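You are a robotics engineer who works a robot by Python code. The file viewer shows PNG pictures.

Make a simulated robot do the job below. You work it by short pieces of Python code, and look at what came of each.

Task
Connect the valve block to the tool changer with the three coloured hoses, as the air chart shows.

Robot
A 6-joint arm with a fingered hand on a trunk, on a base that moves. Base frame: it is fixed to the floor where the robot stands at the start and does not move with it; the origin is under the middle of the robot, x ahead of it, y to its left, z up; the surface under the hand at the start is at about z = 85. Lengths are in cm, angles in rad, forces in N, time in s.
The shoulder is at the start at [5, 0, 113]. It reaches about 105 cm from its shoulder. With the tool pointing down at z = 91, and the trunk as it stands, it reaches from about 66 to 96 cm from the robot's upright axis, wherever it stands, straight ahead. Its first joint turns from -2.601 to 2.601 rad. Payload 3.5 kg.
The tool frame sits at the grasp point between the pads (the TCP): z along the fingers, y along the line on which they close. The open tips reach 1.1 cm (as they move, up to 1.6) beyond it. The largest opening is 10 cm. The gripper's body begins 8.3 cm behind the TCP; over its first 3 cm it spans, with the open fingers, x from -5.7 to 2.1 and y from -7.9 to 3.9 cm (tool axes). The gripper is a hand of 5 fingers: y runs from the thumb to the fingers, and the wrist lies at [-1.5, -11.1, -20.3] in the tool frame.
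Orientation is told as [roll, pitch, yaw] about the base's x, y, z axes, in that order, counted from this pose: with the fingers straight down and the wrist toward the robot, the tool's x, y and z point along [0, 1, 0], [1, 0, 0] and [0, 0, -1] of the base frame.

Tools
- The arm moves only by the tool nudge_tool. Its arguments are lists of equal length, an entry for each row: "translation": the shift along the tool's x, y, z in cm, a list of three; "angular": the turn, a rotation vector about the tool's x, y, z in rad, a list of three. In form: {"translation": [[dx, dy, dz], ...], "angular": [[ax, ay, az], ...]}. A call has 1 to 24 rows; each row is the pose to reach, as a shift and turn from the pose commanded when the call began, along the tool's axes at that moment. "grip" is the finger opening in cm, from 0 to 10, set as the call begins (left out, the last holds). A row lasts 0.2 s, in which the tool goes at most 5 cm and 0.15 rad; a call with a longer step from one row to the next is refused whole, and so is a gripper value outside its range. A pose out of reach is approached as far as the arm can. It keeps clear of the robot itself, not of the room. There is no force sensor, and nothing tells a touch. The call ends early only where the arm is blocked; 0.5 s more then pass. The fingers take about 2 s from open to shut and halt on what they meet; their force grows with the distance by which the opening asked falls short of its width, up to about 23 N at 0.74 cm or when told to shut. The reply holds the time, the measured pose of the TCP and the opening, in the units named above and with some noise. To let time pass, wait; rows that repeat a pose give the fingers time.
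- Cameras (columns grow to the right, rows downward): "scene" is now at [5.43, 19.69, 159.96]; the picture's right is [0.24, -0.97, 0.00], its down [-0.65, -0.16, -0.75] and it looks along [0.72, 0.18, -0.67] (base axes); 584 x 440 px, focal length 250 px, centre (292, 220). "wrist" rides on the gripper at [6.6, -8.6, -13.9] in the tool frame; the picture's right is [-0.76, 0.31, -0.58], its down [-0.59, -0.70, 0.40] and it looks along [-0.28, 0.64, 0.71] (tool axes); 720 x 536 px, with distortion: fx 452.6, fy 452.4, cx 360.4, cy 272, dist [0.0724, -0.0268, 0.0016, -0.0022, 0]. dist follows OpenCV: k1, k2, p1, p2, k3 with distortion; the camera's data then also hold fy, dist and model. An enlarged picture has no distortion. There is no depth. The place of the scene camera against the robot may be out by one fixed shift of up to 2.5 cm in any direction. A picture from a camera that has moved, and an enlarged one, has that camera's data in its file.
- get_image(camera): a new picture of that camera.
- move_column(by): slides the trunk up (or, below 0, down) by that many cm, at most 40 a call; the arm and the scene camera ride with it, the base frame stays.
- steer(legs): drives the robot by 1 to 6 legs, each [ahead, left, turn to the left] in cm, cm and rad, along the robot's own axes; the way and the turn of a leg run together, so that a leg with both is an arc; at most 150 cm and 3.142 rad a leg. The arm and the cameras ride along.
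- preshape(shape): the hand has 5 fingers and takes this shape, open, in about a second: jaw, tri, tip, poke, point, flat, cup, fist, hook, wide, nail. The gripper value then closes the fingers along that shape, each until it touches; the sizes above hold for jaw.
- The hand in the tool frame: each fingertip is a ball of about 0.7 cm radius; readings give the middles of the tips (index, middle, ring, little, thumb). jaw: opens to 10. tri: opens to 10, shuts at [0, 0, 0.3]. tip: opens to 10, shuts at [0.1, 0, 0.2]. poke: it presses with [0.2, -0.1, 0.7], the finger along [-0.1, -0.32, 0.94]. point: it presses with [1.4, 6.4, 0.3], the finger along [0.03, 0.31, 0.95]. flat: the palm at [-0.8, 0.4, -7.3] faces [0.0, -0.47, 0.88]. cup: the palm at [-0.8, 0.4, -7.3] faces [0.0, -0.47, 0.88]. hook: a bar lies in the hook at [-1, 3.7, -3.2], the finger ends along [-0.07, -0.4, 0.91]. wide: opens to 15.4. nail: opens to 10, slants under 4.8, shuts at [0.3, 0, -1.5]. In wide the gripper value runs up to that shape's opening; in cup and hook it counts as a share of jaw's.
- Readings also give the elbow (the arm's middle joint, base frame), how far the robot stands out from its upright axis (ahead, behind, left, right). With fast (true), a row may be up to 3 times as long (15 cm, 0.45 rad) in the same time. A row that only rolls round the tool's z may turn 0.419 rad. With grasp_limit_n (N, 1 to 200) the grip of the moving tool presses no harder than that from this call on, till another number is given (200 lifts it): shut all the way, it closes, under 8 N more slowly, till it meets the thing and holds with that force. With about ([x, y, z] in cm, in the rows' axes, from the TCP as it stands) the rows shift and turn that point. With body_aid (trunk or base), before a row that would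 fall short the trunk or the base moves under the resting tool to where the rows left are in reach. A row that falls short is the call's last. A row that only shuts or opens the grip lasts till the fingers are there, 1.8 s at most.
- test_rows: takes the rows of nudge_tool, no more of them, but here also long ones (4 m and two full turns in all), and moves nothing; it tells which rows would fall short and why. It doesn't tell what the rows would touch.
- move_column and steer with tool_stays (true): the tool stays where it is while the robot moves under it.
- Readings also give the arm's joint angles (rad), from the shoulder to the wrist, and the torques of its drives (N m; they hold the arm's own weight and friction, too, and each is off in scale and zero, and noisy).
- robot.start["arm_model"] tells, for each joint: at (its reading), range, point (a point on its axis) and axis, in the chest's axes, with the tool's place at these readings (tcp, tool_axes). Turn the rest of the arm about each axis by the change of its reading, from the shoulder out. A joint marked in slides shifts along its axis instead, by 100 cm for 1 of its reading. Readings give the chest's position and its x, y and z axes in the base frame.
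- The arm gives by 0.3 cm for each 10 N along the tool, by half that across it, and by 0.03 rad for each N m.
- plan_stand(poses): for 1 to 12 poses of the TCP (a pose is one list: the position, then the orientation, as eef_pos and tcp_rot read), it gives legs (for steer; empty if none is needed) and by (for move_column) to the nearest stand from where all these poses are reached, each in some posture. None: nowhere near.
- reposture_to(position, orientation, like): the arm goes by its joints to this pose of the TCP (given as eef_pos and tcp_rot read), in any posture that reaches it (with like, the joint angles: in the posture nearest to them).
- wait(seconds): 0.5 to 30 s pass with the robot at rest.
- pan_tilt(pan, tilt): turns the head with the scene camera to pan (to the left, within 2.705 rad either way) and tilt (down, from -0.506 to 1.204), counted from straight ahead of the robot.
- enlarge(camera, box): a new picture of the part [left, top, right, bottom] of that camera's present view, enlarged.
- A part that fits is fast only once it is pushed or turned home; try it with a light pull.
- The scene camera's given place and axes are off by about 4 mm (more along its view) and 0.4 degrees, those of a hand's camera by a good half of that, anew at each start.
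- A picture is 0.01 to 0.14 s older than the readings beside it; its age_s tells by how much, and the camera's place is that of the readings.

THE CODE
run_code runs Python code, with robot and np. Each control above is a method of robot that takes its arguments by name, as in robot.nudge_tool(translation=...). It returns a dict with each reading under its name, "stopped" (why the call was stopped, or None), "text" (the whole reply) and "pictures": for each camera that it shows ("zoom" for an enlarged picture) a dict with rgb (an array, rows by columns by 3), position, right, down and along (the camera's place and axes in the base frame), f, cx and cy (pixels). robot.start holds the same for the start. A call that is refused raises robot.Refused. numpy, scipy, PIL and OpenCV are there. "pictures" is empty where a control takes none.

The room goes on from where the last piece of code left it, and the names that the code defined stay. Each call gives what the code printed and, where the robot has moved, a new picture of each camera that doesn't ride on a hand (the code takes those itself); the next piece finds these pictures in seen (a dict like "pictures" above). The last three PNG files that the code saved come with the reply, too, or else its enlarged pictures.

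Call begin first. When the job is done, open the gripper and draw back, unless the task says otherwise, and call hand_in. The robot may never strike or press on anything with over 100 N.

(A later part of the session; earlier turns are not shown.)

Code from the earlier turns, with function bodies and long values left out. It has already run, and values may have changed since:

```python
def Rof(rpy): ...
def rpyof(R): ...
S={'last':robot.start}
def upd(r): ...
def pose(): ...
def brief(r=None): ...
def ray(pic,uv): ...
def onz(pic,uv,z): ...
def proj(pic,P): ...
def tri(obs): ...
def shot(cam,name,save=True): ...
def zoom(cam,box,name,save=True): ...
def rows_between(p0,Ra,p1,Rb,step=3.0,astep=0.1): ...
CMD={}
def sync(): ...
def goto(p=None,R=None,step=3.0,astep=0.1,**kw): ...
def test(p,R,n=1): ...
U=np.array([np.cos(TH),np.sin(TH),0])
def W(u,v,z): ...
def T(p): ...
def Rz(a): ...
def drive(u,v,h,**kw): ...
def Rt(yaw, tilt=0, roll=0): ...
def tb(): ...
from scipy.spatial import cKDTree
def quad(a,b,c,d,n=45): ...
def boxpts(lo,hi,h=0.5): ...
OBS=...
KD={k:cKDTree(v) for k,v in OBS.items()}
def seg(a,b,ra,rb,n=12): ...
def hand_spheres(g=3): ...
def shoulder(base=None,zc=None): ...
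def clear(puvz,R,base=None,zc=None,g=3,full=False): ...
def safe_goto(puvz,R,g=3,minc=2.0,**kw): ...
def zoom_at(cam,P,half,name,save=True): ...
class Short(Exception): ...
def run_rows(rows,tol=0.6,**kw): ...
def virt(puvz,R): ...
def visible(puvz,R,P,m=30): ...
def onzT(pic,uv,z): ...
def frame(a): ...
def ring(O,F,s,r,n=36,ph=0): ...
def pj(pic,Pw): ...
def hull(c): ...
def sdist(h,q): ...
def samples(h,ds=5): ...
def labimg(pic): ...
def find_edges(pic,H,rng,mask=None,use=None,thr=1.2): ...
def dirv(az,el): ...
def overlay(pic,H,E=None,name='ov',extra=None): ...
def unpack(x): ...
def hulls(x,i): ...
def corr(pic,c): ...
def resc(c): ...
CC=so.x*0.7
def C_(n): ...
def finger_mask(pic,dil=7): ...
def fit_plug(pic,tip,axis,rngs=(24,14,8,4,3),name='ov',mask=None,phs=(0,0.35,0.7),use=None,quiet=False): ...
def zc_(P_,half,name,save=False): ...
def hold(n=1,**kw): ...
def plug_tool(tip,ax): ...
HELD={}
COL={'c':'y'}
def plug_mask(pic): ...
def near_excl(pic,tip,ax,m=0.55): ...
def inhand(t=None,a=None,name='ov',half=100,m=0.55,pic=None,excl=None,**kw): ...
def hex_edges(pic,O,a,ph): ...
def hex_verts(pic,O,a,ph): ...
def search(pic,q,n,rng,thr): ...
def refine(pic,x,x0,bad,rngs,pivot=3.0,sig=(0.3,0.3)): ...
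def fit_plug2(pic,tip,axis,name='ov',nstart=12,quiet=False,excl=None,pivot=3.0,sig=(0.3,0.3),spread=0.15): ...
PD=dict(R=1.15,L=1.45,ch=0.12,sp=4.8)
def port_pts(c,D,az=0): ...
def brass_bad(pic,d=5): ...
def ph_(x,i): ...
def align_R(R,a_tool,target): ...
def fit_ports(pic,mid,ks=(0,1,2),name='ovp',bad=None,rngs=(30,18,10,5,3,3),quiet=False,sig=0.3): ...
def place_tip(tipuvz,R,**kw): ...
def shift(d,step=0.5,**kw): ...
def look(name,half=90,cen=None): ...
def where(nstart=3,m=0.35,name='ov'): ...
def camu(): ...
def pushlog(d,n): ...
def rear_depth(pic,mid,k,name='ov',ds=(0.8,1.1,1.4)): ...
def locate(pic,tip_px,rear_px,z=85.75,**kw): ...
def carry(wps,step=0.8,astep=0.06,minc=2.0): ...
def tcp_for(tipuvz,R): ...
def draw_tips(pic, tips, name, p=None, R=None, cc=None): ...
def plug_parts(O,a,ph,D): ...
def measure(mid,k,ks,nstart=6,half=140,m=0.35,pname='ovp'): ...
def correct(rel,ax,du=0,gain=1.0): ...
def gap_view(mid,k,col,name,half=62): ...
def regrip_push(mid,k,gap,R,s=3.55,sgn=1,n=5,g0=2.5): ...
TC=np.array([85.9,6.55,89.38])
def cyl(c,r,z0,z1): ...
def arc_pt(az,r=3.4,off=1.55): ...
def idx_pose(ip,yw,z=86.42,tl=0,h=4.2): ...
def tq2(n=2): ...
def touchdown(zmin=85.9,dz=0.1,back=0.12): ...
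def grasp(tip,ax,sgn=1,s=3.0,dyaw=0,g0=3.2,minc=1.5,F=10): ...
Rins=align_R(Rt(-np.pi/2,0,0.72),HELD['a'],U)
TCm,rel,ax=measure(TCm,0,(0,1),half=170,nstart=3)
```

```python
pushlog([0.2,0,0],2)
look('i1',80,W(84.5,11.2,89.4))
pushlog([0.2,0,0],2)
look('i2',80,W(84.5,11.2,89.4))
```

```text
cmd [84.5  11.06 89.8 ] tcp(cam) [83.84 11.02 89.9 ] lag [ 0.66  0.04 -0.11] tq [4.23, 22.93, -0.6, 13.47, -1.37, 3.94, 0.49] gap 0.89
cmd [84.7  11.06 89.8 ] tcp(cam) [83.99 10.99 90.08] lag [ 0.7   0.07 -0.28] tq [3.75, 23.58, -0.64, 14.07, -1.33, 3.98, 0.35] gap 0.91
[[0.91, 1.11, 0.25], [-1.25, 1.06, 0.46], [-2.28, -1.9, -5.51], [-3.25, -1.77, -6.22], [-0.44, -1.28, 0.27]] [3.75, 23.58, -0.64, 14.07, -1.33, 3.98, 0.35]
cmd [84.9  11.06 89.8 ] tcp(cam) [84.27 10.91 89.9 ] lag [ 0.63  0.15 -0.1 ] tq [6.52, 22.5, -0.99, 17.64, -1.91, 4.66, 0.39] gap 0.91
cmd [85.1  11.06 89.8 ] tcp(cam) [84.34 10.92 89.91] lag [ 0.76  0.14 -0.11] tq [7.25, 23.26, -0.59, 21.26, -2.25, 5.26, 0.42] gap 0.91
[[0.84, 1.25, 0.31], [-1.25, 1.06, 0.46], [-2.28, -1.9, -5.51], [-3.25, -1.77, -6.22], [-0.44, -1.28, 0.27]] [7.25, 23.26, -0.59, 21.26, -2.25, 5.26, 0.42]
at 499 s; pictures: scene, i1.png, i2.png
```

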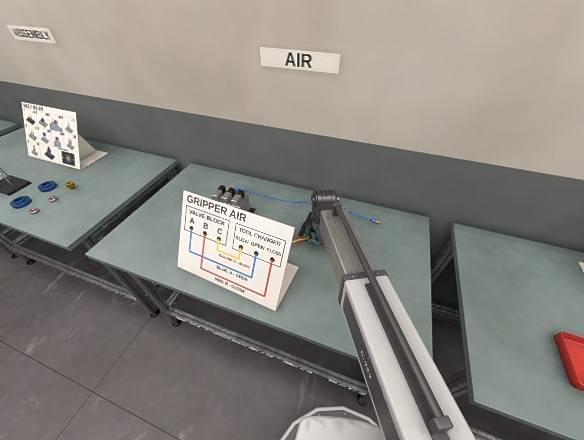

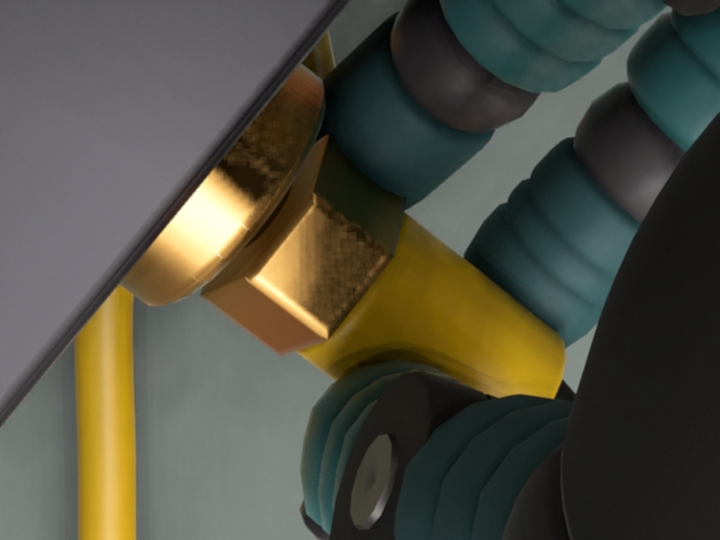

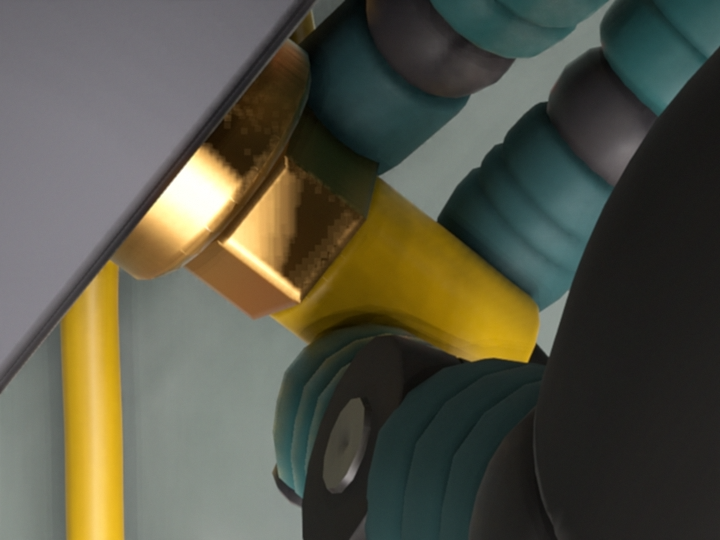

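```python
shift([0.15,0,0],tol=1.3); print(camu(),S['last']['joint torques'])
pushlog([-0.4,0,0],3)
pushlog([-0.15,0,0],3)
look('i1',80,W(84.5,11.2,89.4))
shift([0.35,0,0],step=0.2); print(S['last']['joint torques'])
hold(3,grip=2.5)
up=-T(CMD['R'][:,2]); shift(up*4+[-0.5,0,0],step=0.7)
print(safe_goto((79.4,6.5,95),Rt(-np.pi/2,0,0.6),g=2.5,step=1.5)); tb()
s=robot.get_image(camera='wrist')['pictures']['wrist']; print(T(corr(s,CC)['position']))
TC=np.array([85.85,6.44,89.38])
gap_view(TC,0,'y','gy'); shot('wrist','w60')
```

```text
[84.4  10.91 89.98] [8.82, 24.26, -1.25, 25.91, -2.7, 6.17, 0.41]
cmd [84.85 11.06 89.8 ] tcp(cam) [84.44 11.01 90.03] lag [ 0.41  0.05 -0.23] tq [4.78, 22.12, -0.54, 16.17, -1.57, 4.39, 0.23] gap 0.9
cmd [84.45 11.06 89.8 ] tcp(cam) [84.19 10.87 90.  ] lag [ 0.25  0.19 -0.21] tq [3.65, 18.34, -0.63, 4.98, -0.97, 1.85, 0.09] gap 0.9
cmd [84.05 11.06 89.8 ] tcp(cam) [84.35 11.   90.06] lag [-0.3   0.06 -0.26] tq [0.07, 16.22, -0.93, -2.14, -0.03, 0.2, -0.09] gap 0.9
cmd [83.9  11.06 89.8 ] tcp(cam) [84.15 10.96 90.04] lag [-0.25  0.1  -0.25] tq [-1.36, 15.65, -0.62, -5.0, 0.31, -0.3, -0.23] gap 0.9
cmd [83.75 11.06 89.8 ] tcp(cam) [84.2  11.06 89.89] lag [-0.45 -0.   -0.09] tq [-1.91, 15.38, -0.93, -9.39, 0.56, -1.4, -0.31] gap 0.91
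cmd [83.6  11.06 89.8 ] tcp(cam) [84.02 11.04 89.99] lag [-0.42  0.02 -0.2 ] tq [-3.51, 16.29, -0.54, -10.46, 0.88, -1.55, -0.2] gap 0.91
[[1.0, 1.22, 0.28], [-1.07, 0.97, 0.38], [-2.28, -1.9, -5.51], [-3.25, -1.77, -6.22], [-0.05, -1.29, 0.29]] [-3.51, 16.29, -0.54, -10.46, 0.88, -1.55, -0.2]
[-0.41, 17.76, -0.2, -4.42, 0.18, -0.23, -0.06]
(2.1, 'fing-changer')
t 508.1 uvz [79.41  6.27 95.22] rot [ 0.    0.6  -1.57] gap 2.48 q [-0.497, 1.538, 0.0, 0.162, -0.037, -1.56, 2.07] stopped None
[ 85.95   5.7  111.46]
at 508 s; pictures: scene, i1.png, gy.png, w60.png
```

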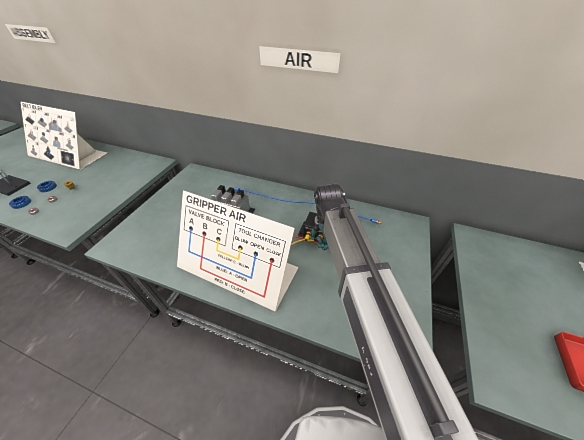

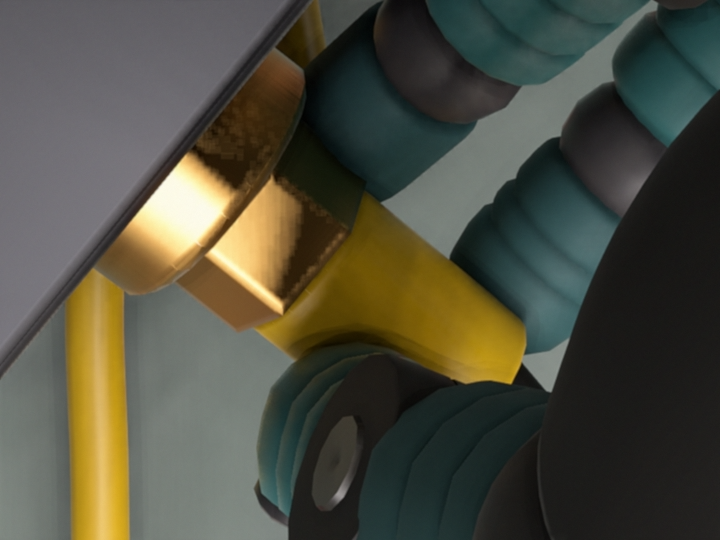

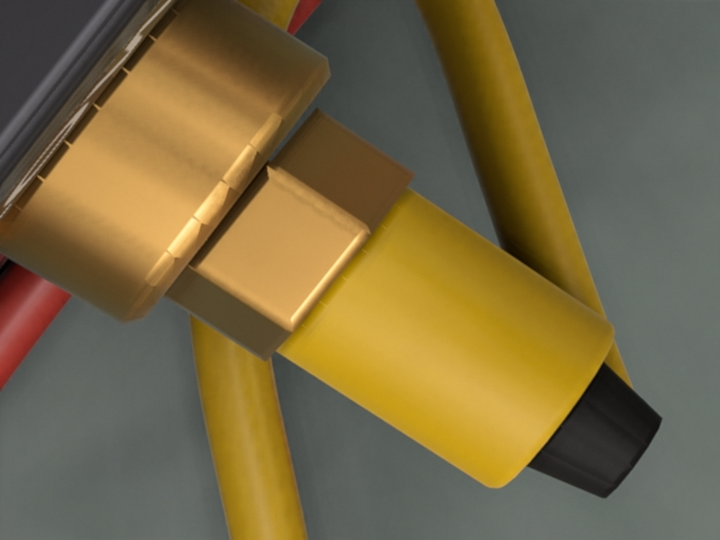

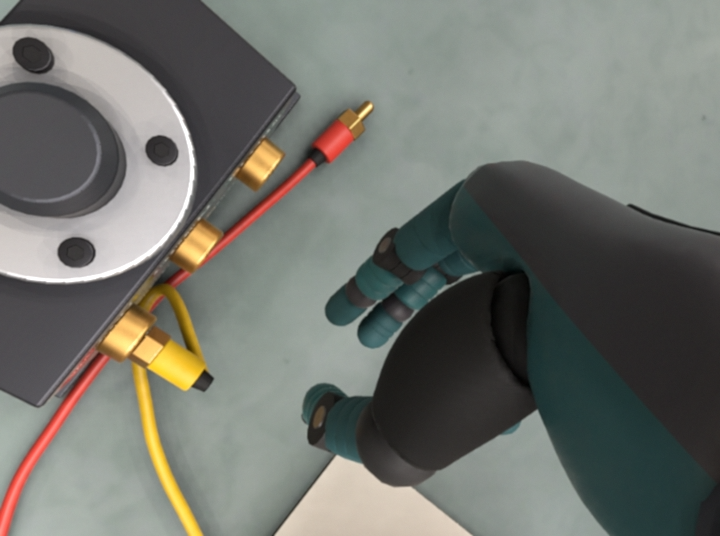

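```python
print(safe_goto((80,-4,98),Rt(-0.8,0,0.3),g=2.5))
print(safe_goto((82,0,97),Rt(0.9,0,0),g=2.5)); tb()
shot('wrist','w61'); zc_(W(83,11,87),130,'l1',True)
zoom_at('scene',W(83,10,87),35,'s12')
```

```text
(5.7, 'fing-changer')
(4.1, 'fing-changer')
t 514.2 uvz [81.92 -0.2  96.84] rot [0.   0.   0.91] gap 2.48 q [-0.298, 1.518, 0.0, 0.093, 0.419, -1.009, -0.737] stopped None
at 514 s; pictures: scene, w61.png, l1.png, s12.png
```

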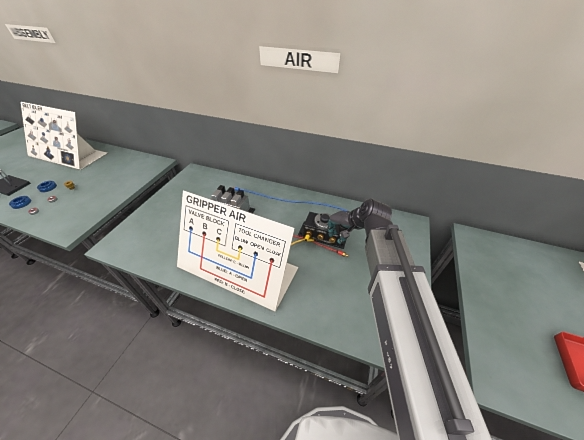

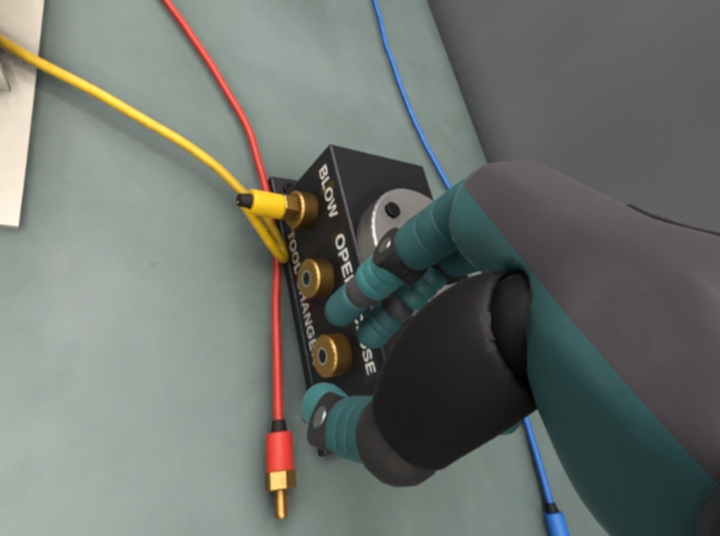

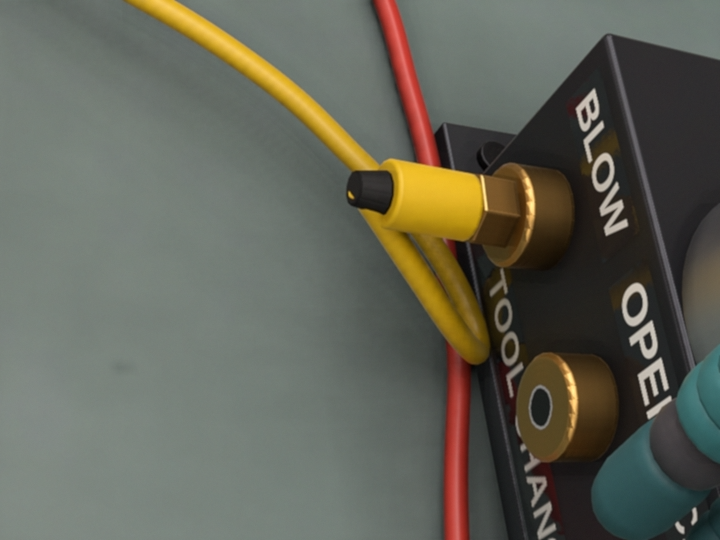

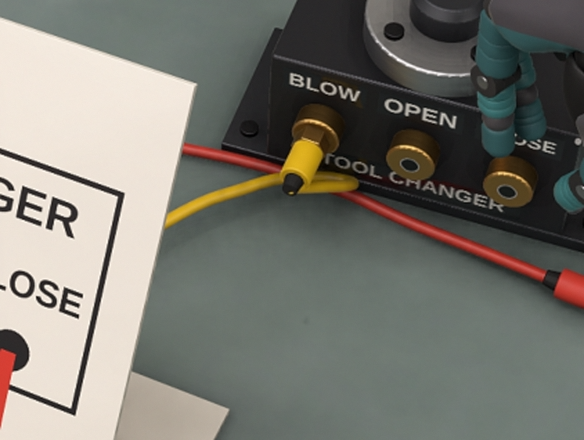

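```python
def poly(pts,n=40):
    pts=np.array(pts,float); t=np.linspace(0,len(pts)-1,n*len(pts)); return np.stack([np.interp(t,range(len(pts)),pts[:,i]) for i in(0,1)],1)
B=poly([(140,365),(143,400),(152,445),(170,490),(197,535)],15)
for uv in[(245,192),(222,172),(200,155),(165,131),(130,110)]:
    best=min((tri([(C_('w61'),uv),(C_('w60'),tuple(b))])+(b,) for b in B),key=lambda r:r[1][0]); print(uv,T(best[0]),best[1],best[2])
print(T(onz(C_('w61'),(20,228),85.2)),T(onz(C_('w61'),(38,70),85.2)),T(onz(C_('w61'),(60,73),85.8)),T(onz(C_('w61'),(10,85),85.2)))
for sh in('point','poke'):
    r=upd(robot.preshape(shape=sh)); print(sh,r['fingertips'],r['finger_gap'])
    if sh=='point': shot('wrist','w62')
sync()
```

```text
(245, 192) [84.11 14.1  86.68] [0.01, 0.01] [142.76 397.16]
(222, 172) [82.76 15.45 86.62] [0.01, 0.01] [149.57 432.84]
(200, 155) [81.41 16.47 86.7 ] [0.02, 0.02] [159.78 464.46]
(165, 131) [79.35 17.67 86.88] [0.02, 0.02] [179.49 505.81]
(130, 110) [77.55 18.72 86.72] [0.09, 0.09] [197. 535.]
[72.39 10.94 85.2 ] [73.19 21.57 85.2 ] [74.19 21.2  85.8 ] [71.93 19.98 85.2 ]
point [[1.43, 6.53, -0.51], [-1.03, -1.81, -4.21], [-2.4, -2.12, -4.3], [-3.42, -1.69, -4.61], [1.93, 3.21, -2.49]] 0.0
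poke [[0.17, 0.81, 0.17], [-0.91, -0.87, -2.62], [-2.44, -1.52, -3.56], [-3.67, -1.11, -3.93], [1.03, 0.06, -3.61]] 0.0
at 517 s; pictures: scene, w62.png
```

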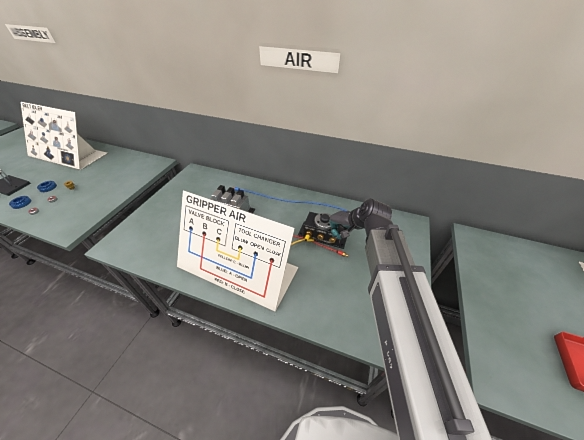

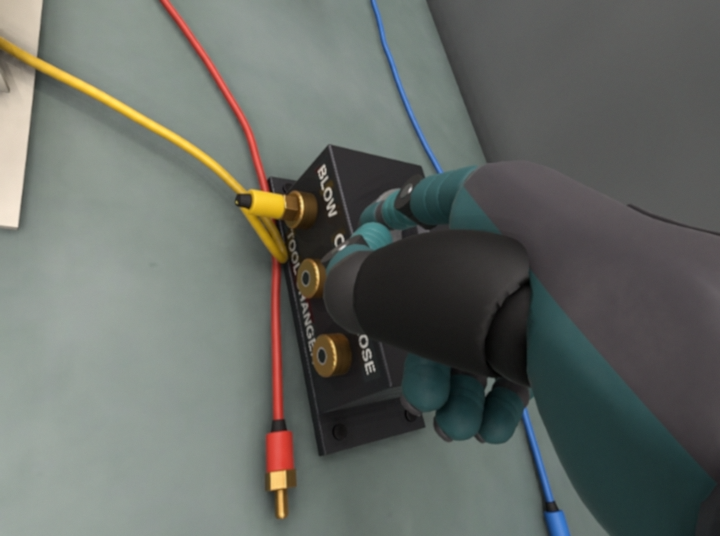

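```python
upd(robot.preshape(shape='tip')); sync(); print(S['last']['fingertips'])
def add_plug(name,mid,k):
    v=mid[1]+(1-k)*PD['sp']; OBS[name]=np.vstack([ring(np.array([mid[0],v,mid[2]]),(np.array([1.,0,0]),np.array([0,1.,0]),np.array([0,0,1.])),s,0.85,12) for s in np.arange(0,3.7,0.3)]); KD[name]=cKDTree(OBS[name])
add_plug('plugY2',TC,0)
_hs=hand_spheres
def hand_spheres(g=3):
    L=_hs(g); L['palm']=L['palm']+seg((-0.9,-1.2,-3.2),(-1.0,2,-3.4),0.85,1.05,4)*(S['last']['shape']=='tip')+seg((-2.4,-1.6,-4.1),(-2.6,1.8,-3.8),0.85,1.05,4)+seg((-3.3,-1.5,-4.9),(-4.2,1.2,-4.8),0.8,1.0,4)
    return L
for u0 in(78,79,80):
  for yw,tl in[(1.57,0),(1.57,-0.25),(1.8,-0.25),(1.3,-0.25)]:
    out=[]
    for v in(15,18,21,24,26):
        t,R=idx_pose((u0,v),yw,z=86.5,tl=tl,h=5.5); L,o=clear(t,R,g=9.9,full=True); k=min(o,key=o.get); out.append('%s %.1f'%(k,o[k]))
    print(u0,yw,tl,out)
```

```text
[[-0.04, 5.53, -0.1], [-0.86, -1.15, -3.21], [-2.45, -1.56, -4.12], [-3.35, -1.59, -4.78], [-0.04, -5.63, 0.32]]
78 1.57 0 ['palm-plugY2 -0.2', 'palm-plugY2 0.2', 'palm-plugY2 1.6', 'thumb-plugY2 2.9', 'boom-chart 1.8']
78 1.57 -0.25 ['palm-plugY2 1.1', 'palm-plugY2 1.6', 'palm-plugY2 2.7', 'boom-chart 1.2', 'boom-chart -0.3']
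78 1.8 -0.25 ['palm-plugY2 0.7', 'palm-plugY2 0.5', 'thumb-plugY2 1.9', 'thumb-plugY2 0.9', 'thumb-plugY2 1.0']
78 1.3 -0.25 ['palm-plugY2 2.0', 'palm-plugY2 2.4', 'cam-chart 0.2', 'boom-chart -2.0', 'boom-chart -3.5']
79 1.57 0 ['palm-plugY2 -0.4', 'palm-plugY2 -0.4', 'palm-plugY2 1.1', 'thumb-plugY2 1.9', 'boom-chart 2.2']
79 1.57 -0.25 ['palm-plugY2 0.7', 'palm-plugY2 0.8', 'palm-plugY2 1.9', 'boom-chart 1.7', 'boom-chart 0.1']
79 1.8 -0.25 ['palm-plugY2 0.1', 'palm-plugY2 -0.2', 'thumb-plugY2 1.2', 'thumb-plugY2 -0.0', 'thumb-plugY2 0.1']
79 1.3 -0.25 ['palm-plugY2 1.3', 'palm-plugY2 1.8', 'boom-chart 0.9', 'boom-chart -1.5', 'boom-chart -3.0']
80 1.57 0 ['palm-plugY2 -0.9', 'palm-plugY2 -0.6', 'palm-plugY2 1.0', 'thumb-plugY2 1.0', 'thumb-plugY2 1.2']
80 1.57 -0.25 ['palm-plugY2 -0.1', 'palm-plugY2 0.2', 'palm-plugY2 1.4', 'thumb-plugY2 2.0', 'boom-chart 0.6']
80 1.8 -0.25 ['palm-plugY2 -0.3', 'palm-plugY2 -0.3', 'thumb-plugY2 0.9', 'thumb-plugY2 -0.9', 'thumb-plugY2 -0.7']
80 1.3 -0.25 ['palm-plugY2 0.8', 'palm-plugY2 1.1', 'boom-chart 1.4', 'boom-chart -1.0', 'boom-chart -2.5']
at 518 s; pictures: scene
```

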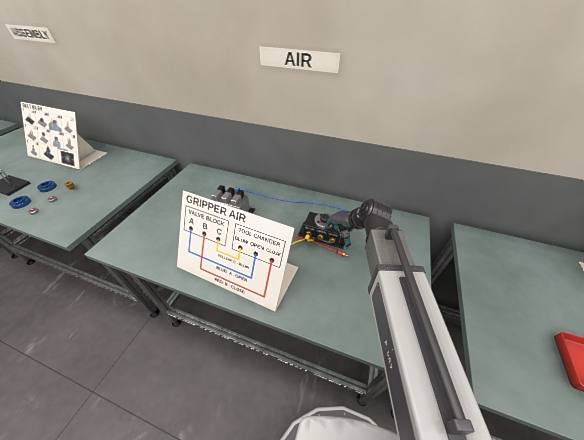

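```python
hold(3,grip=8.5); print(S['last']['fingertips'])
h=S['last']['fingertips'][0][1]
t,R=idx_pose((78,16.6),1.57,z=86.45,tl=-0.25,h=h)
print(safe_goto(t+[0,-3,9],R,g=8.5,step=2,minc=1.5)); print(safe_goto(t+[0,0,3],R,g=8.5,step=1,minc=1.0))
shot('wrist','w63')
print(safe_goto(t,R,g=8.5,step=0.6,minc=0.9)); tb()
for ip,tl in[((78,19),-0.2),((78.2,21.5),-0.1)]:
    t,R=idx_pose(ip,1.57,z=86.4,tl=tl,h=h); print(safe_goto(t,R,g=8.5,step=0.5,minc=0.9))
shot('wrist','w64'); zoom_at('scene',W(83,10,87),35,'s12')
```

```text
[[-0.02, 4.83, 0.17], [-0.86, -1.15, -3.21], [-2.42, -1.71, -4.12], [-3.37, -1.47, -4.9], [0.04, -5.05, 0.3]]
(2.6, 'fing-changer')
(3.7, 'palm-plugY2')
(1.4, 'palm-plugY2')
t 525.2 uvz [78.07 11.76 86.52] rot [-0.25  0.    1.57] gap 8.41 q [-0.48, 1.347, 0.0, 0.131, 0.592, -0.906, -1.44] stopped None
(1.5, 'palm-plugY2')
(1.9, 'palm-plugY2')
at 528 s; pictures: scene, w63.png, w64.png, s12.png
```

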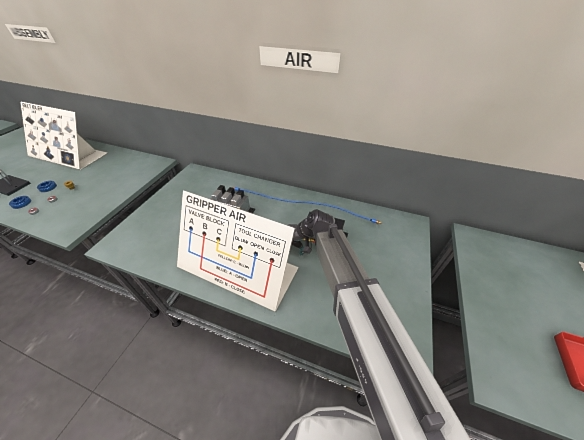

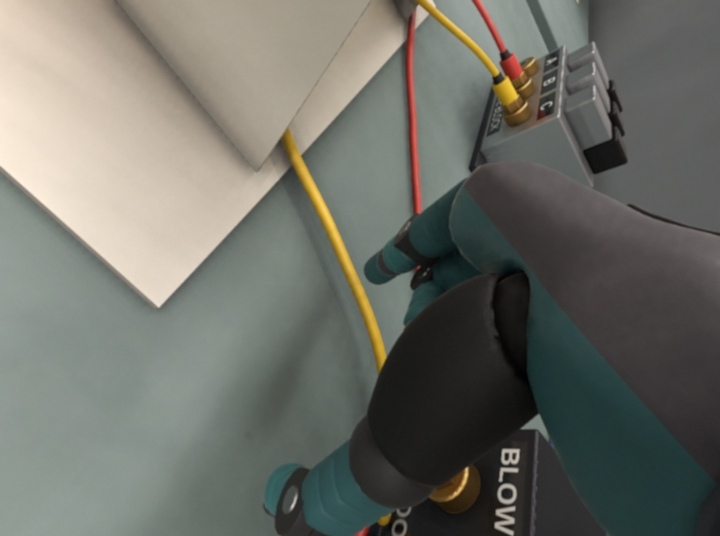

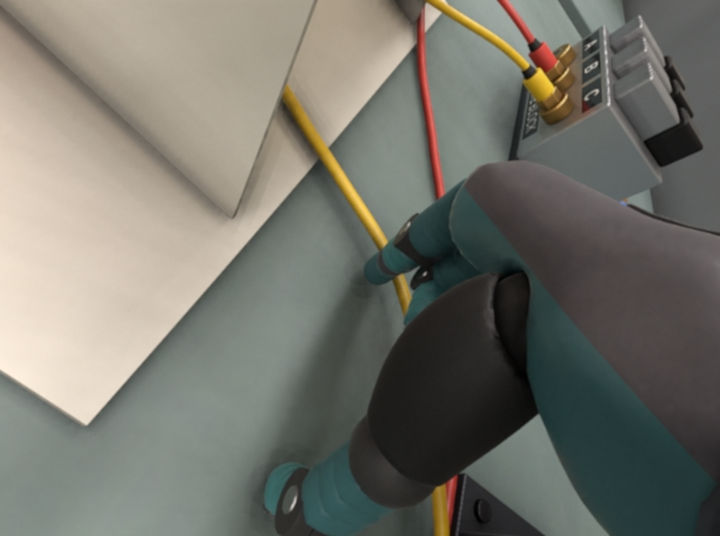

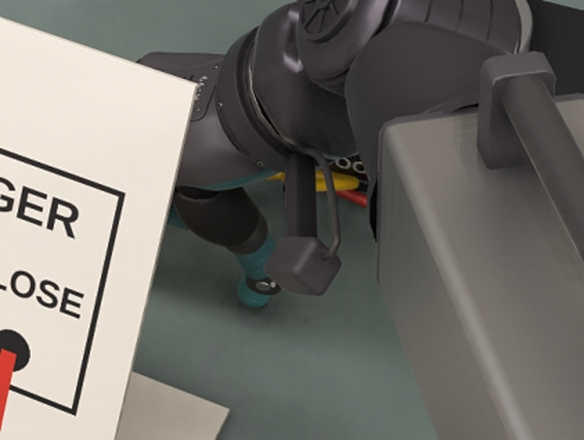

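```python
t,R=idx_pose((78.2,20.5),1.57,z=86.6,tl=-0.1,h=h); safe_goto(t,R,g=8.5,step=0.5,minc=0.9)
print(safe_goto(t+[0,-1.5,6],R,g=8.5,step=0.8,minc=0.9))
print(safe_goto((81,5,97),Rt(1.3),g=8.5,step=1.5)); tb()
shot('wrist','w65')
print(safe_goto((80,3,95),Rt(0.9),g=8.5,step=1.5)); tb()
shot('wrist','w66')
```

```text
(2.3, 'palm-plugY2')
(4.4, 'fing-plugY2')
t 533.8 uvz [81.14  5.08 97.05] rot [-0.01 -0.    1.3 ] gap 9.1 q [-0.342, 1.525, 0.0, 0.134, 0.56, -1.169, -1.082] stopped None
(3.0, 'fing-changer')
t 536.0 uvz [80.18  3.01 95.2 ] rot [-0.   0.   0.9] gap 9.1 q [-0.367, 1.487, 0.0, 0.086, 0.382, -0.946, -0.67] stopped None
at 537 s; pictures: scene, w65.png, w66.png
```

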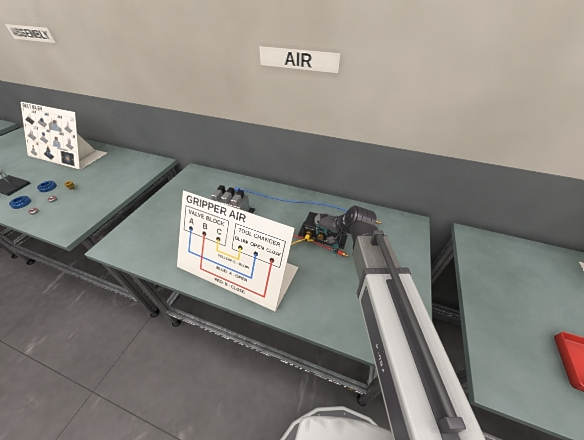

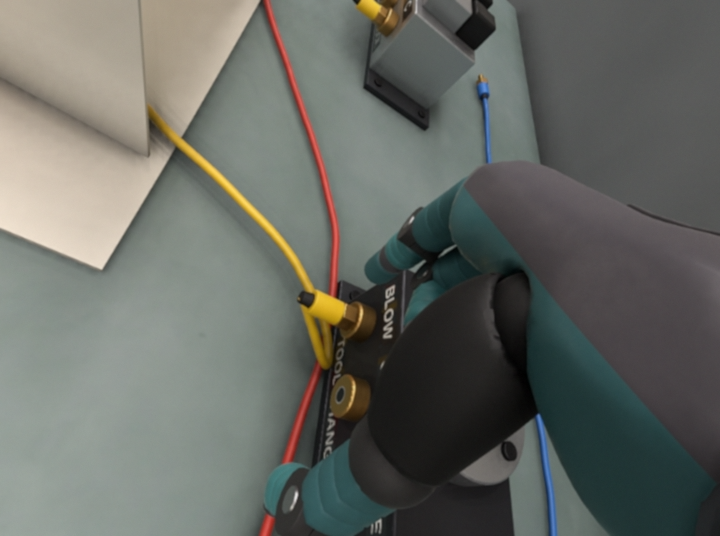

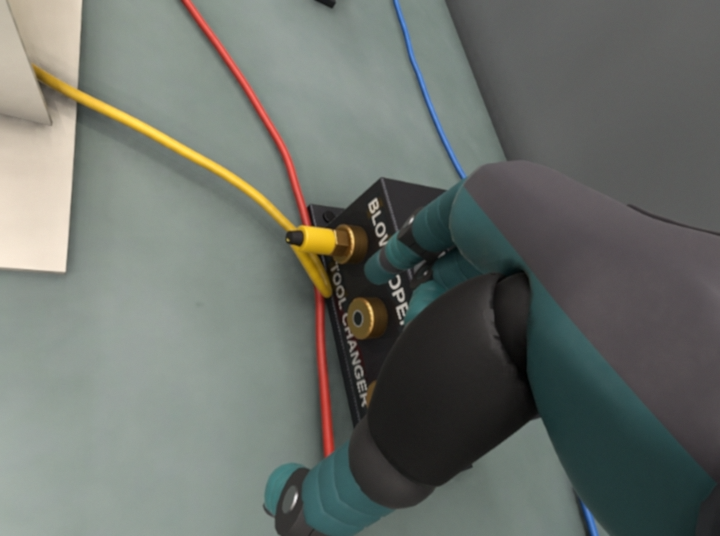

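```python
B=poly([(180,143),(205,167),(235,195),(265,224),(290,254),(305,280)],15); HP=[]
for uv in[(130,120),(165,140),(200,160),(235,180),(265,203)]:
    best=min((tri([(C_('w66'),uv),(C_('w65'),tuple(b))])+(b,) for b in B),key=lambda r:r[1][0]); print(uv,T(best[0]),best[1]); HP.append(T(best[0]))
for yw,tl,rl in[(1.45,0,-0.3),(1.45,-0.15,-0.3),(1.57,0,-0.4),(1.45,-0.1,-0.45)]:
    print(yw,tl,rl)
    for p_,gg in[((78.5,18,87.0),2.5),((78,22,87.2),0.6),((77.5,26,87.5),0.6)]: print('   ',clear(p_,Rt(yw,tl,rl),g=gg))
```

```text
(130, 120) [74.37 15.99 91.09] [0.01, 0.01]
(165, 140) [76.3  16.59 89.47] [0.01, 0.01]
(200, 160) [78.72 17.2  87.59] [0.01, 0.01]
(235, 180) [80.13 15.45 88.61] [0.0, 0.0]
(265, 203) [81.95 14.4  88.27] [0.0, 0.0]
1.45 0 -0.3
    L=65.3 palm-plugY2 2.3 thumb-plugY2 3.0 palm-changer 4.0 palm-table 4.4
    L=66.6 fing-chart 3.8 thumb-chart 4.2 palm-table 4.6 thumb-plugY2 4.6
    L=68.1 boom-chart 1.5 cam-chart 2.4 fing-chart 3.3 thumb-chart 3.6
1.45 -0.15 -0.3
    L=63.3 palm-plugY2 2.8 thumb-plugY2 3.5 palm-table 4.5 fing-chart 4.5
    L=64.7 boom-chart 3.7 fing-chart 3.7 thumb-chart 4.3 cam-chart 4.3
    L=66.3 boom-chart 0.3 cam-chart 2.2 fing-chart 3.2 thumb-chart 3.6
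1.57 0 -0.4
    L=66.9 palm-plugY2 1.7 thumb-plugY2 2.1 palm-changer 3.4 palm-table 4.1
    L=68.1 thumb-plugY2 3.3 palm-plugY2 3.5 fing-chart 3.8 thumb-chart 4.3
    L=69.5 fing-chart 3.3 thumb-chart 3.6 boom-chart 3.8 cam-chart 4.6
1.45 -0.1 -0.45
    L=63.8 palm-plugY2 2.1 thumb-plugY2 3.2 palm-table 4.1 thumb-chart 4.4
    L=65.0 fing-chart 3.8 palm-plugY2 3.9 thumb-chart 4.1 palm-table 4.3
    L=66.5 boom-chart 3.0 fing-chart 3.4 thumb-chart 3.6 cam-chart 3.8
at 537 s; pictures: none, as the robot has not moved
```

```python
Rh=Rt(1.45,-0.1,-0.45)
print(safe_goto((78.5,8,95),Rt(1.4,-0.1,-0.2),g=3,grip=2.5,step=1.5))
print(safe_goto((78.5,17,91),Rh,g=2.5,step=1.2)); tb()
shot('wrist','w67')
for uv in[(130,120),(165,140),(200,160),(235,180)]: print(T(onz(C_('w66'),uv,86.8)), proj(C_('w67'),[onz(C_('w66'),uv,z) for z in(85.4,86.8,88)]).round(0).tolist())
```

```text
(4.9, 'fing-plugY2')
(3.5, 'thumb-plugY2')
t 542.6 uvz [78.7  16.98 91.1 ] rot [-0.12 -0.44  1.5 ] gap 2.64 q [-0.429, 1.319, 0.0, 0.143, 1.159, -0.918, -1.648] stopped None
[75.46 19.65 86.8 ] [[210.0, 334.0], [217.0, 330.0], [224.0, 325.0]]
[77.19 18.76 86.8 ] [[238.0, 368.0], [246.0, 365.0], [254.0, 361.0]]
[79.04 17.8  86.8 ] [[269.0, 405.0], [277.0, 402.0], [285.0, 399.0]]
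[81.04 16.77 86.8 ] [[301.0, 446.0], [310.0, 444.0], [318.0, 441.0]]
at 543 s; pictures: scene, w67.png
```

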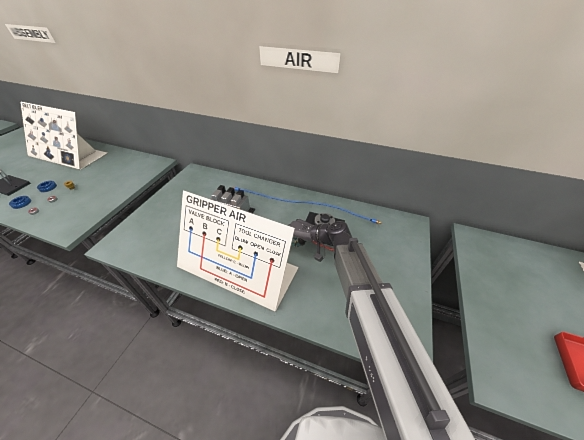

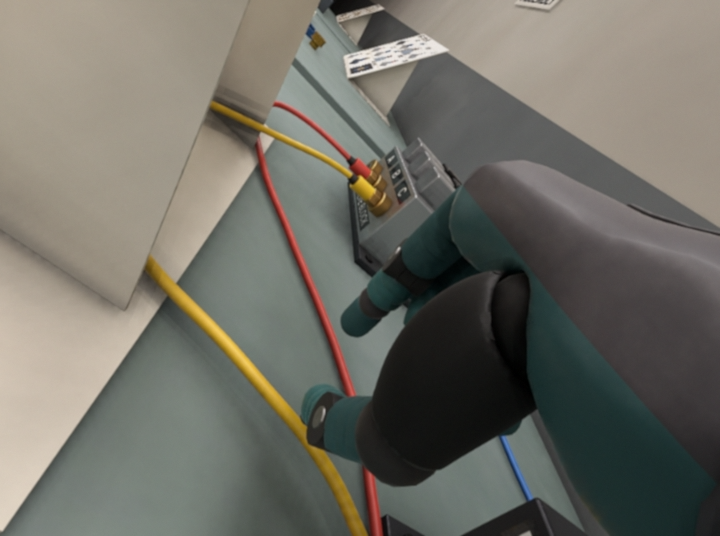

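```python
hold(3,grip=1.8)
pt=np.array([78.6,18.0,86.72]); tc=pt-T(Rh@np.array([0,0,0.2])); zt=T(Rh[:,2])
print(safe_goto(tc-zt*3,Rh,g=1.8,step=1)); print(safe_goto(tc,Rh,g=1.8,step=0.5,minc=1.2)); tb()
zc_(W(*pt),110,'i1',True)
hold(grip=0,grasp_limit_n=5); hold(4); print(S['last']['finger_gap'],S['last']['fingertips'])
zc_(W(*pt),110,'i2',True)
```

```text
(2.8, 'palm-plugY2')
(1.9, 'palm-plugY2')
t 547.0 uvz [78.69 18.02 87.05] rot [-0.12 -0.44  1.5 ] gap 1.59 q [-0.443, 1.26, 0.0, 0.157, 1.204, -0.883, -1.71] stopped None
1.46 [[0.09, 1.43, 0.3], [-0.85, -1.05, -3.24], [-2.34, -1.68, -4.14], [-3.36, -1.63, -4.79], [0.09, -0.7, 0.29]]
at 550 s; pictures: scene, i1.png, i2.png
```

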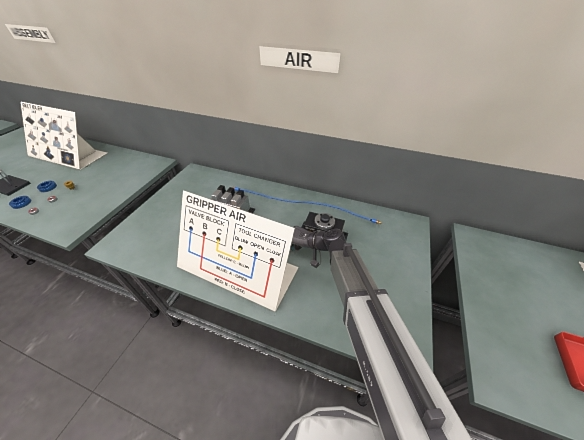

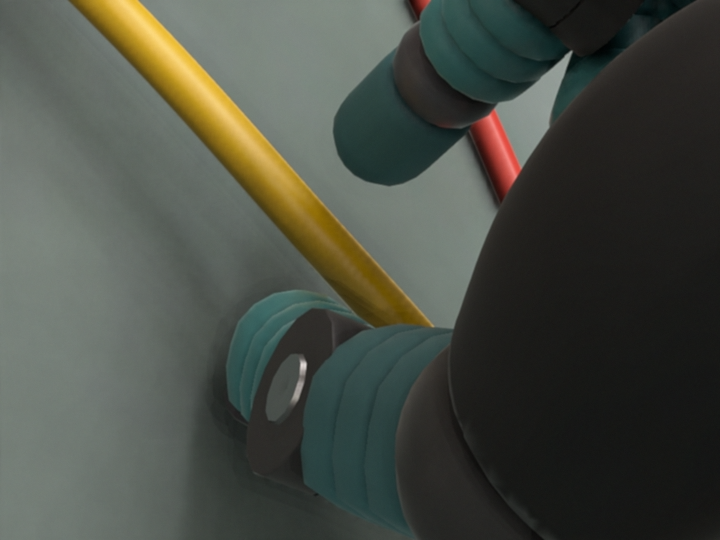

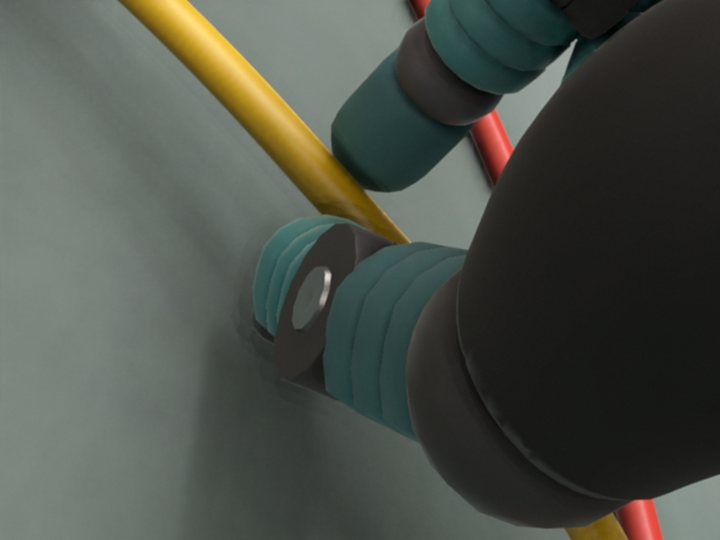

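```python
hold(8,grip=0,grasp_limit_n=8); print(S['last']['finger_gap'],S['last']['fingertips'])
zc_(W(*pt),110,'i1',True)
print(safe_goto(tc+[-0.3,4,0.5],Rh,g=0.8,step=0.4)); print(S['last']['finger_gap'],S['last']['fingertips'])
shot('wrist','w68')
```

```text
0.96 [[0.09, 1.43, 0.3], [-0.93, -1.19, -3.22], [-2.34, -1.68, -4.14], [-3.36, -1.63, -4.79], [0.12, -0.93, 0.28]]
(2.2, 'palm-plugY2')
1.39 [[0.05, 1.39, 0.29], [-0.93, -1.19, -3.22], [-2.34, -1.68, -4.14], [-3.36, -1.63, -4.79], [-0.03, -0.99, 0.38]]
at 555 s; pictures: scene, i1.png, w68.png
```

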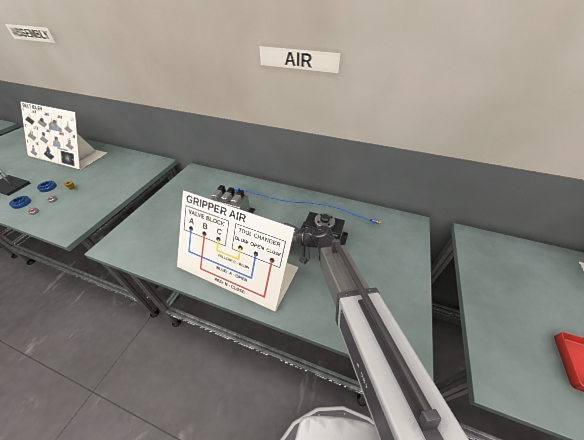

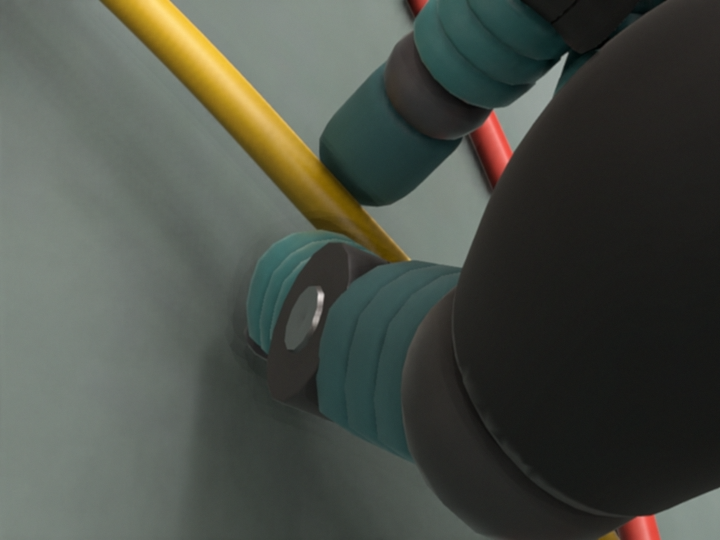

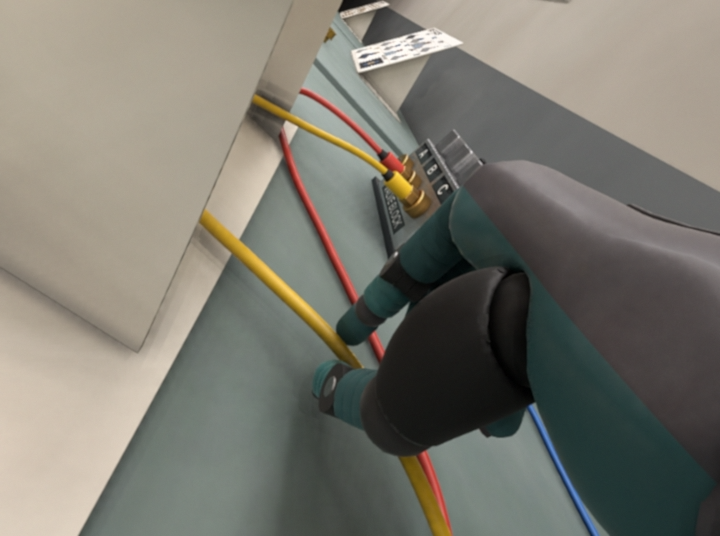

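```python
hold(3,grip=0,grasp_limit_n=11); print(S['last']['finger_gap'],S['last']['fingertips'])
print(safe_goto(tc+[-0.8,8.3,0.7],Rh,g=0.8,step=0.4)); print(S['last']['finger_gap'],S['last']['fingertips'],S['last']['joint torques'])
shot('wrist','w68')
hold(4,grip=2.5,grasp_limit_n=200)
print(safe_goto(tc+[0.5,4,5],Rh,g=2.5,step=0.8))
print(safe_goto((79,8,95),Rt(1.4,-0.1,-0.2),g=2.5,step=1.5))
print(safe_goto((80,3,95),Rt(0.9),g=2.5,step=1.5)); tb()
shot('wrist','w69')
```

```text
0.9 [[0.14, 1.53, 0.28], [-0.93, -1.19, -3.22], [-2.34, -1.68, -4.14], [-3.36, -1.63, -4.79], [-0.03, -0.99, 0.38]]
(2.9, 'boom-chart')
1.5 [[0.12, 1.55, 0.3], [-0.93, -1.19, -3.22], [-2.34, -1.68, -4.14], [-3.36, -1.63, -4.79], [-0.03, -0.99, 0.38]] [-1.21, 18.1, -0.3, -8.22, 1.04, 0.04, -0.04]
(3.3, 'boom-chart')
(3.7, 'thumb-plugY2')
(4.8, 'fing-changer')
t 567.2 uvz [80.04  3.13 95.26] rot [-0.01 -0.    0.9 ] gap 2.43 q [-0.367, 1.487, 0.0, 0.086, 0.38, -0.942, -0.668] stopped None
at 567 s; pictures: scene, w68.png, w69.png
```

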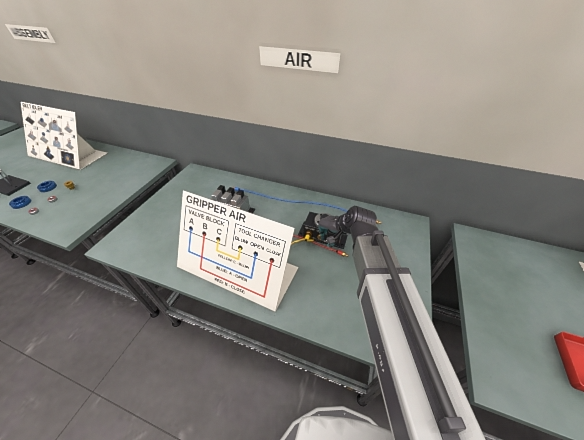

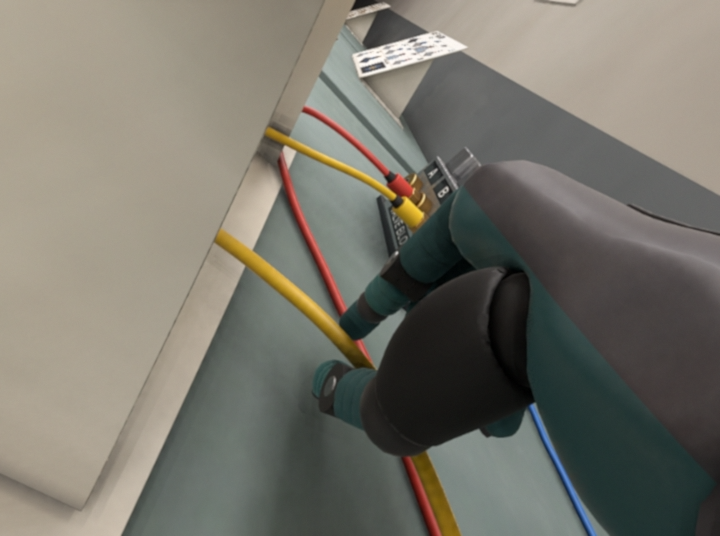

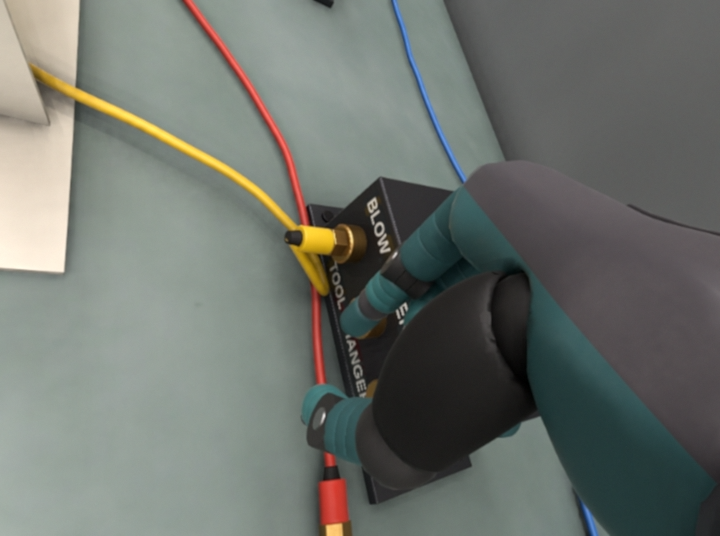

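```python
COL['c']='b'
print(safe_goto((88,-8,101),Rt(0.4),g=2.5))
upd(robot.preshape(shape='tri')); hold(4,grip=3.2)
drive(18,-15,0.004,tool_stays=True); tb()
print(safe_goto((102,-13,98),Rt(0.1),g=3.2)); tb()
shot('wrist','w70')
```

```text
(3.6, 'fing-changer')
base uv [ 18.6  -15.61] h 0.001 stopped None
t 575.0 uvz [ 87.95  -7.95 101.37] rot [-0.01 -0.    0.4 ] gap 3.18 q [-0.03, 1.597, 0.0, 0.07, 0.253, -0.995, -0.44] stopped None
(8.8, 'fing-changer')
t 576.6 uvz [101.9  -12.92  97.9 ] rot [0.   0.01 0.1 ] gap 3.18 q [0.009, 1.543, 0.0, 0.199, 0.082, -0.909, -0.133] stopped None
at 577 s; pictures: scene, w70.png
```

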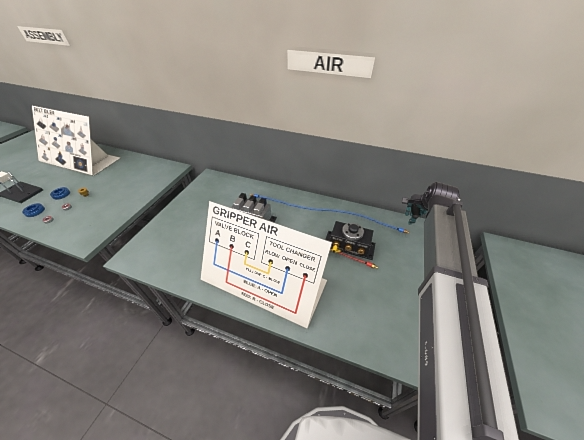

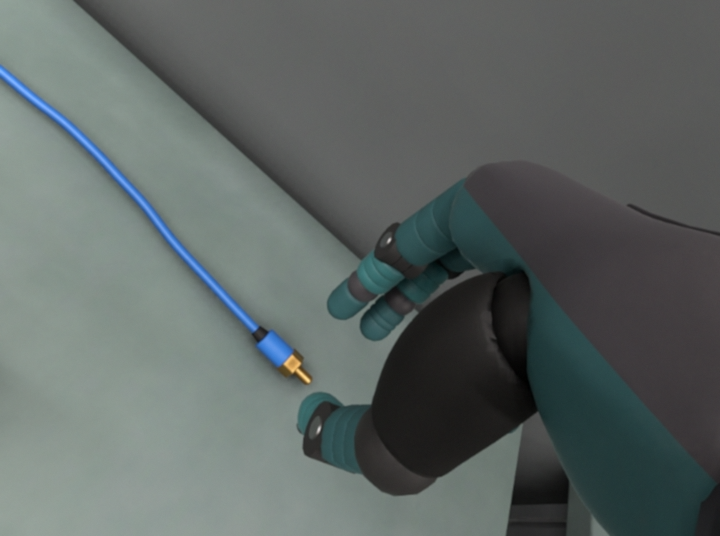

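```python
pic=C_('w70'); tip=onz(pic,(310,381),85.8); ax=tip-onz(pic,(256,330),85.8); ax/=np.linalg.norm(ax)
pz=zc_(tip-ax*2.4,70,'b1'); tipB,axB=fit_plug2(pz,tip,ax,excl=near_excl(pz,tip,ax,0.7),nstart=3)
grasp(tipB,axB,sgn=-1,s=2.85,g0=3.0,F=9)
shift([0,0,1.2],step=0.3)
carry([((102,-12.5,88),Rt(0.4)),((96.5,-12,87.6),Rt(0.98))],step=0.6)
shot('wrist','w71')
safe_goto((96.5,-12,86.4),Rt(0.98),g=1.5,step=0.3)
hold(4,grip=2.8,grasp_limit_n=200)
shift([0,0,4],step=0.7)
print(safe_goto((96,-14,97),Rt(0),g=3)); tb()
shot('wrist','w72')
```

```text
plug tip [106.63 -15.94  85.75] az -1.669 el 0.002 ph 0.42 score 195/206 alts [(193, np.float64(-1.67), np.float64(0.0)), (193, np.float64(-1.67), np.float64(0.0)), (193, np.float64(-1.67), np.float64(0.0))]
(8.2, 'palm-table')
(4.9, 'palm-table')
[(np.float64(86.55), np.float64(86.64), np.float64(0.3)), (np.float64(86.45), np.float64(86.51), np.float64(0.2)), (np.float64(86.35), np.float64(86.33), np.float64(0.3)), (np.float64(86.25), np.float64(86.25), np.float64(0.4)), (np.float64(86.15), np.float64(86.24), np.float64(-1.8)), (np.float64(86.05), np.float64(86.23), np.float64(-1.7)), (np.float64(85.95), np.float64(86.22), np.float64(-3.9))]
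t 586.5 uvz [106.73 -12.93  86.22] rot [ 0.    0.   -0.09] gap 2.03 q [-0.023, 1.384, 0.0, 0.257, -0.105, -0.749, 0.173] stopped None
t 588.4 uvz [106.77 -12.99  86.17] rot [-0.    0.   -0.09] gap 1.09 q [-0.023, 1.384, 0.0, 0.257, -0.106, -0.747, 0.175] stopped None
[[0.93, 1.21, 0.37], [-0.96, 1.04, 0.32], [-2.29, -2.05, -5.17], [-3.31, -1.74, -6.08], [-0.03, -1.44, 0.19]]
(5.6, 'palm-table') [101.99 -12.32  88.1 ] gap 1.09 tipdist 2.56 [[0.93, 1.21, 0.37], [-0.96, 1.04, 0.32], [-0.03, -1.44, 0.19]]
(5.8, 'palm-table') [ 96.51 -11.89  87.54] gap 1.09 tipdist 2.51 [[0.76, 1.21, 0.34], [-0.95, 1.14, 0.35], [0.1, -1.34, 0.28]]
(7.5, 'fing-changer')
t 601.6 uvz [ 95.85 -14.01  97.13] rot [-0.   -0.01 -0.  ] gap 2.76 q [0.007, 1.524, 0.0, 0.134, 0.0, -0.873, 0.0] stopped None
at 602 s; pictures: scene, ov.png, w71.png, w72.png
```

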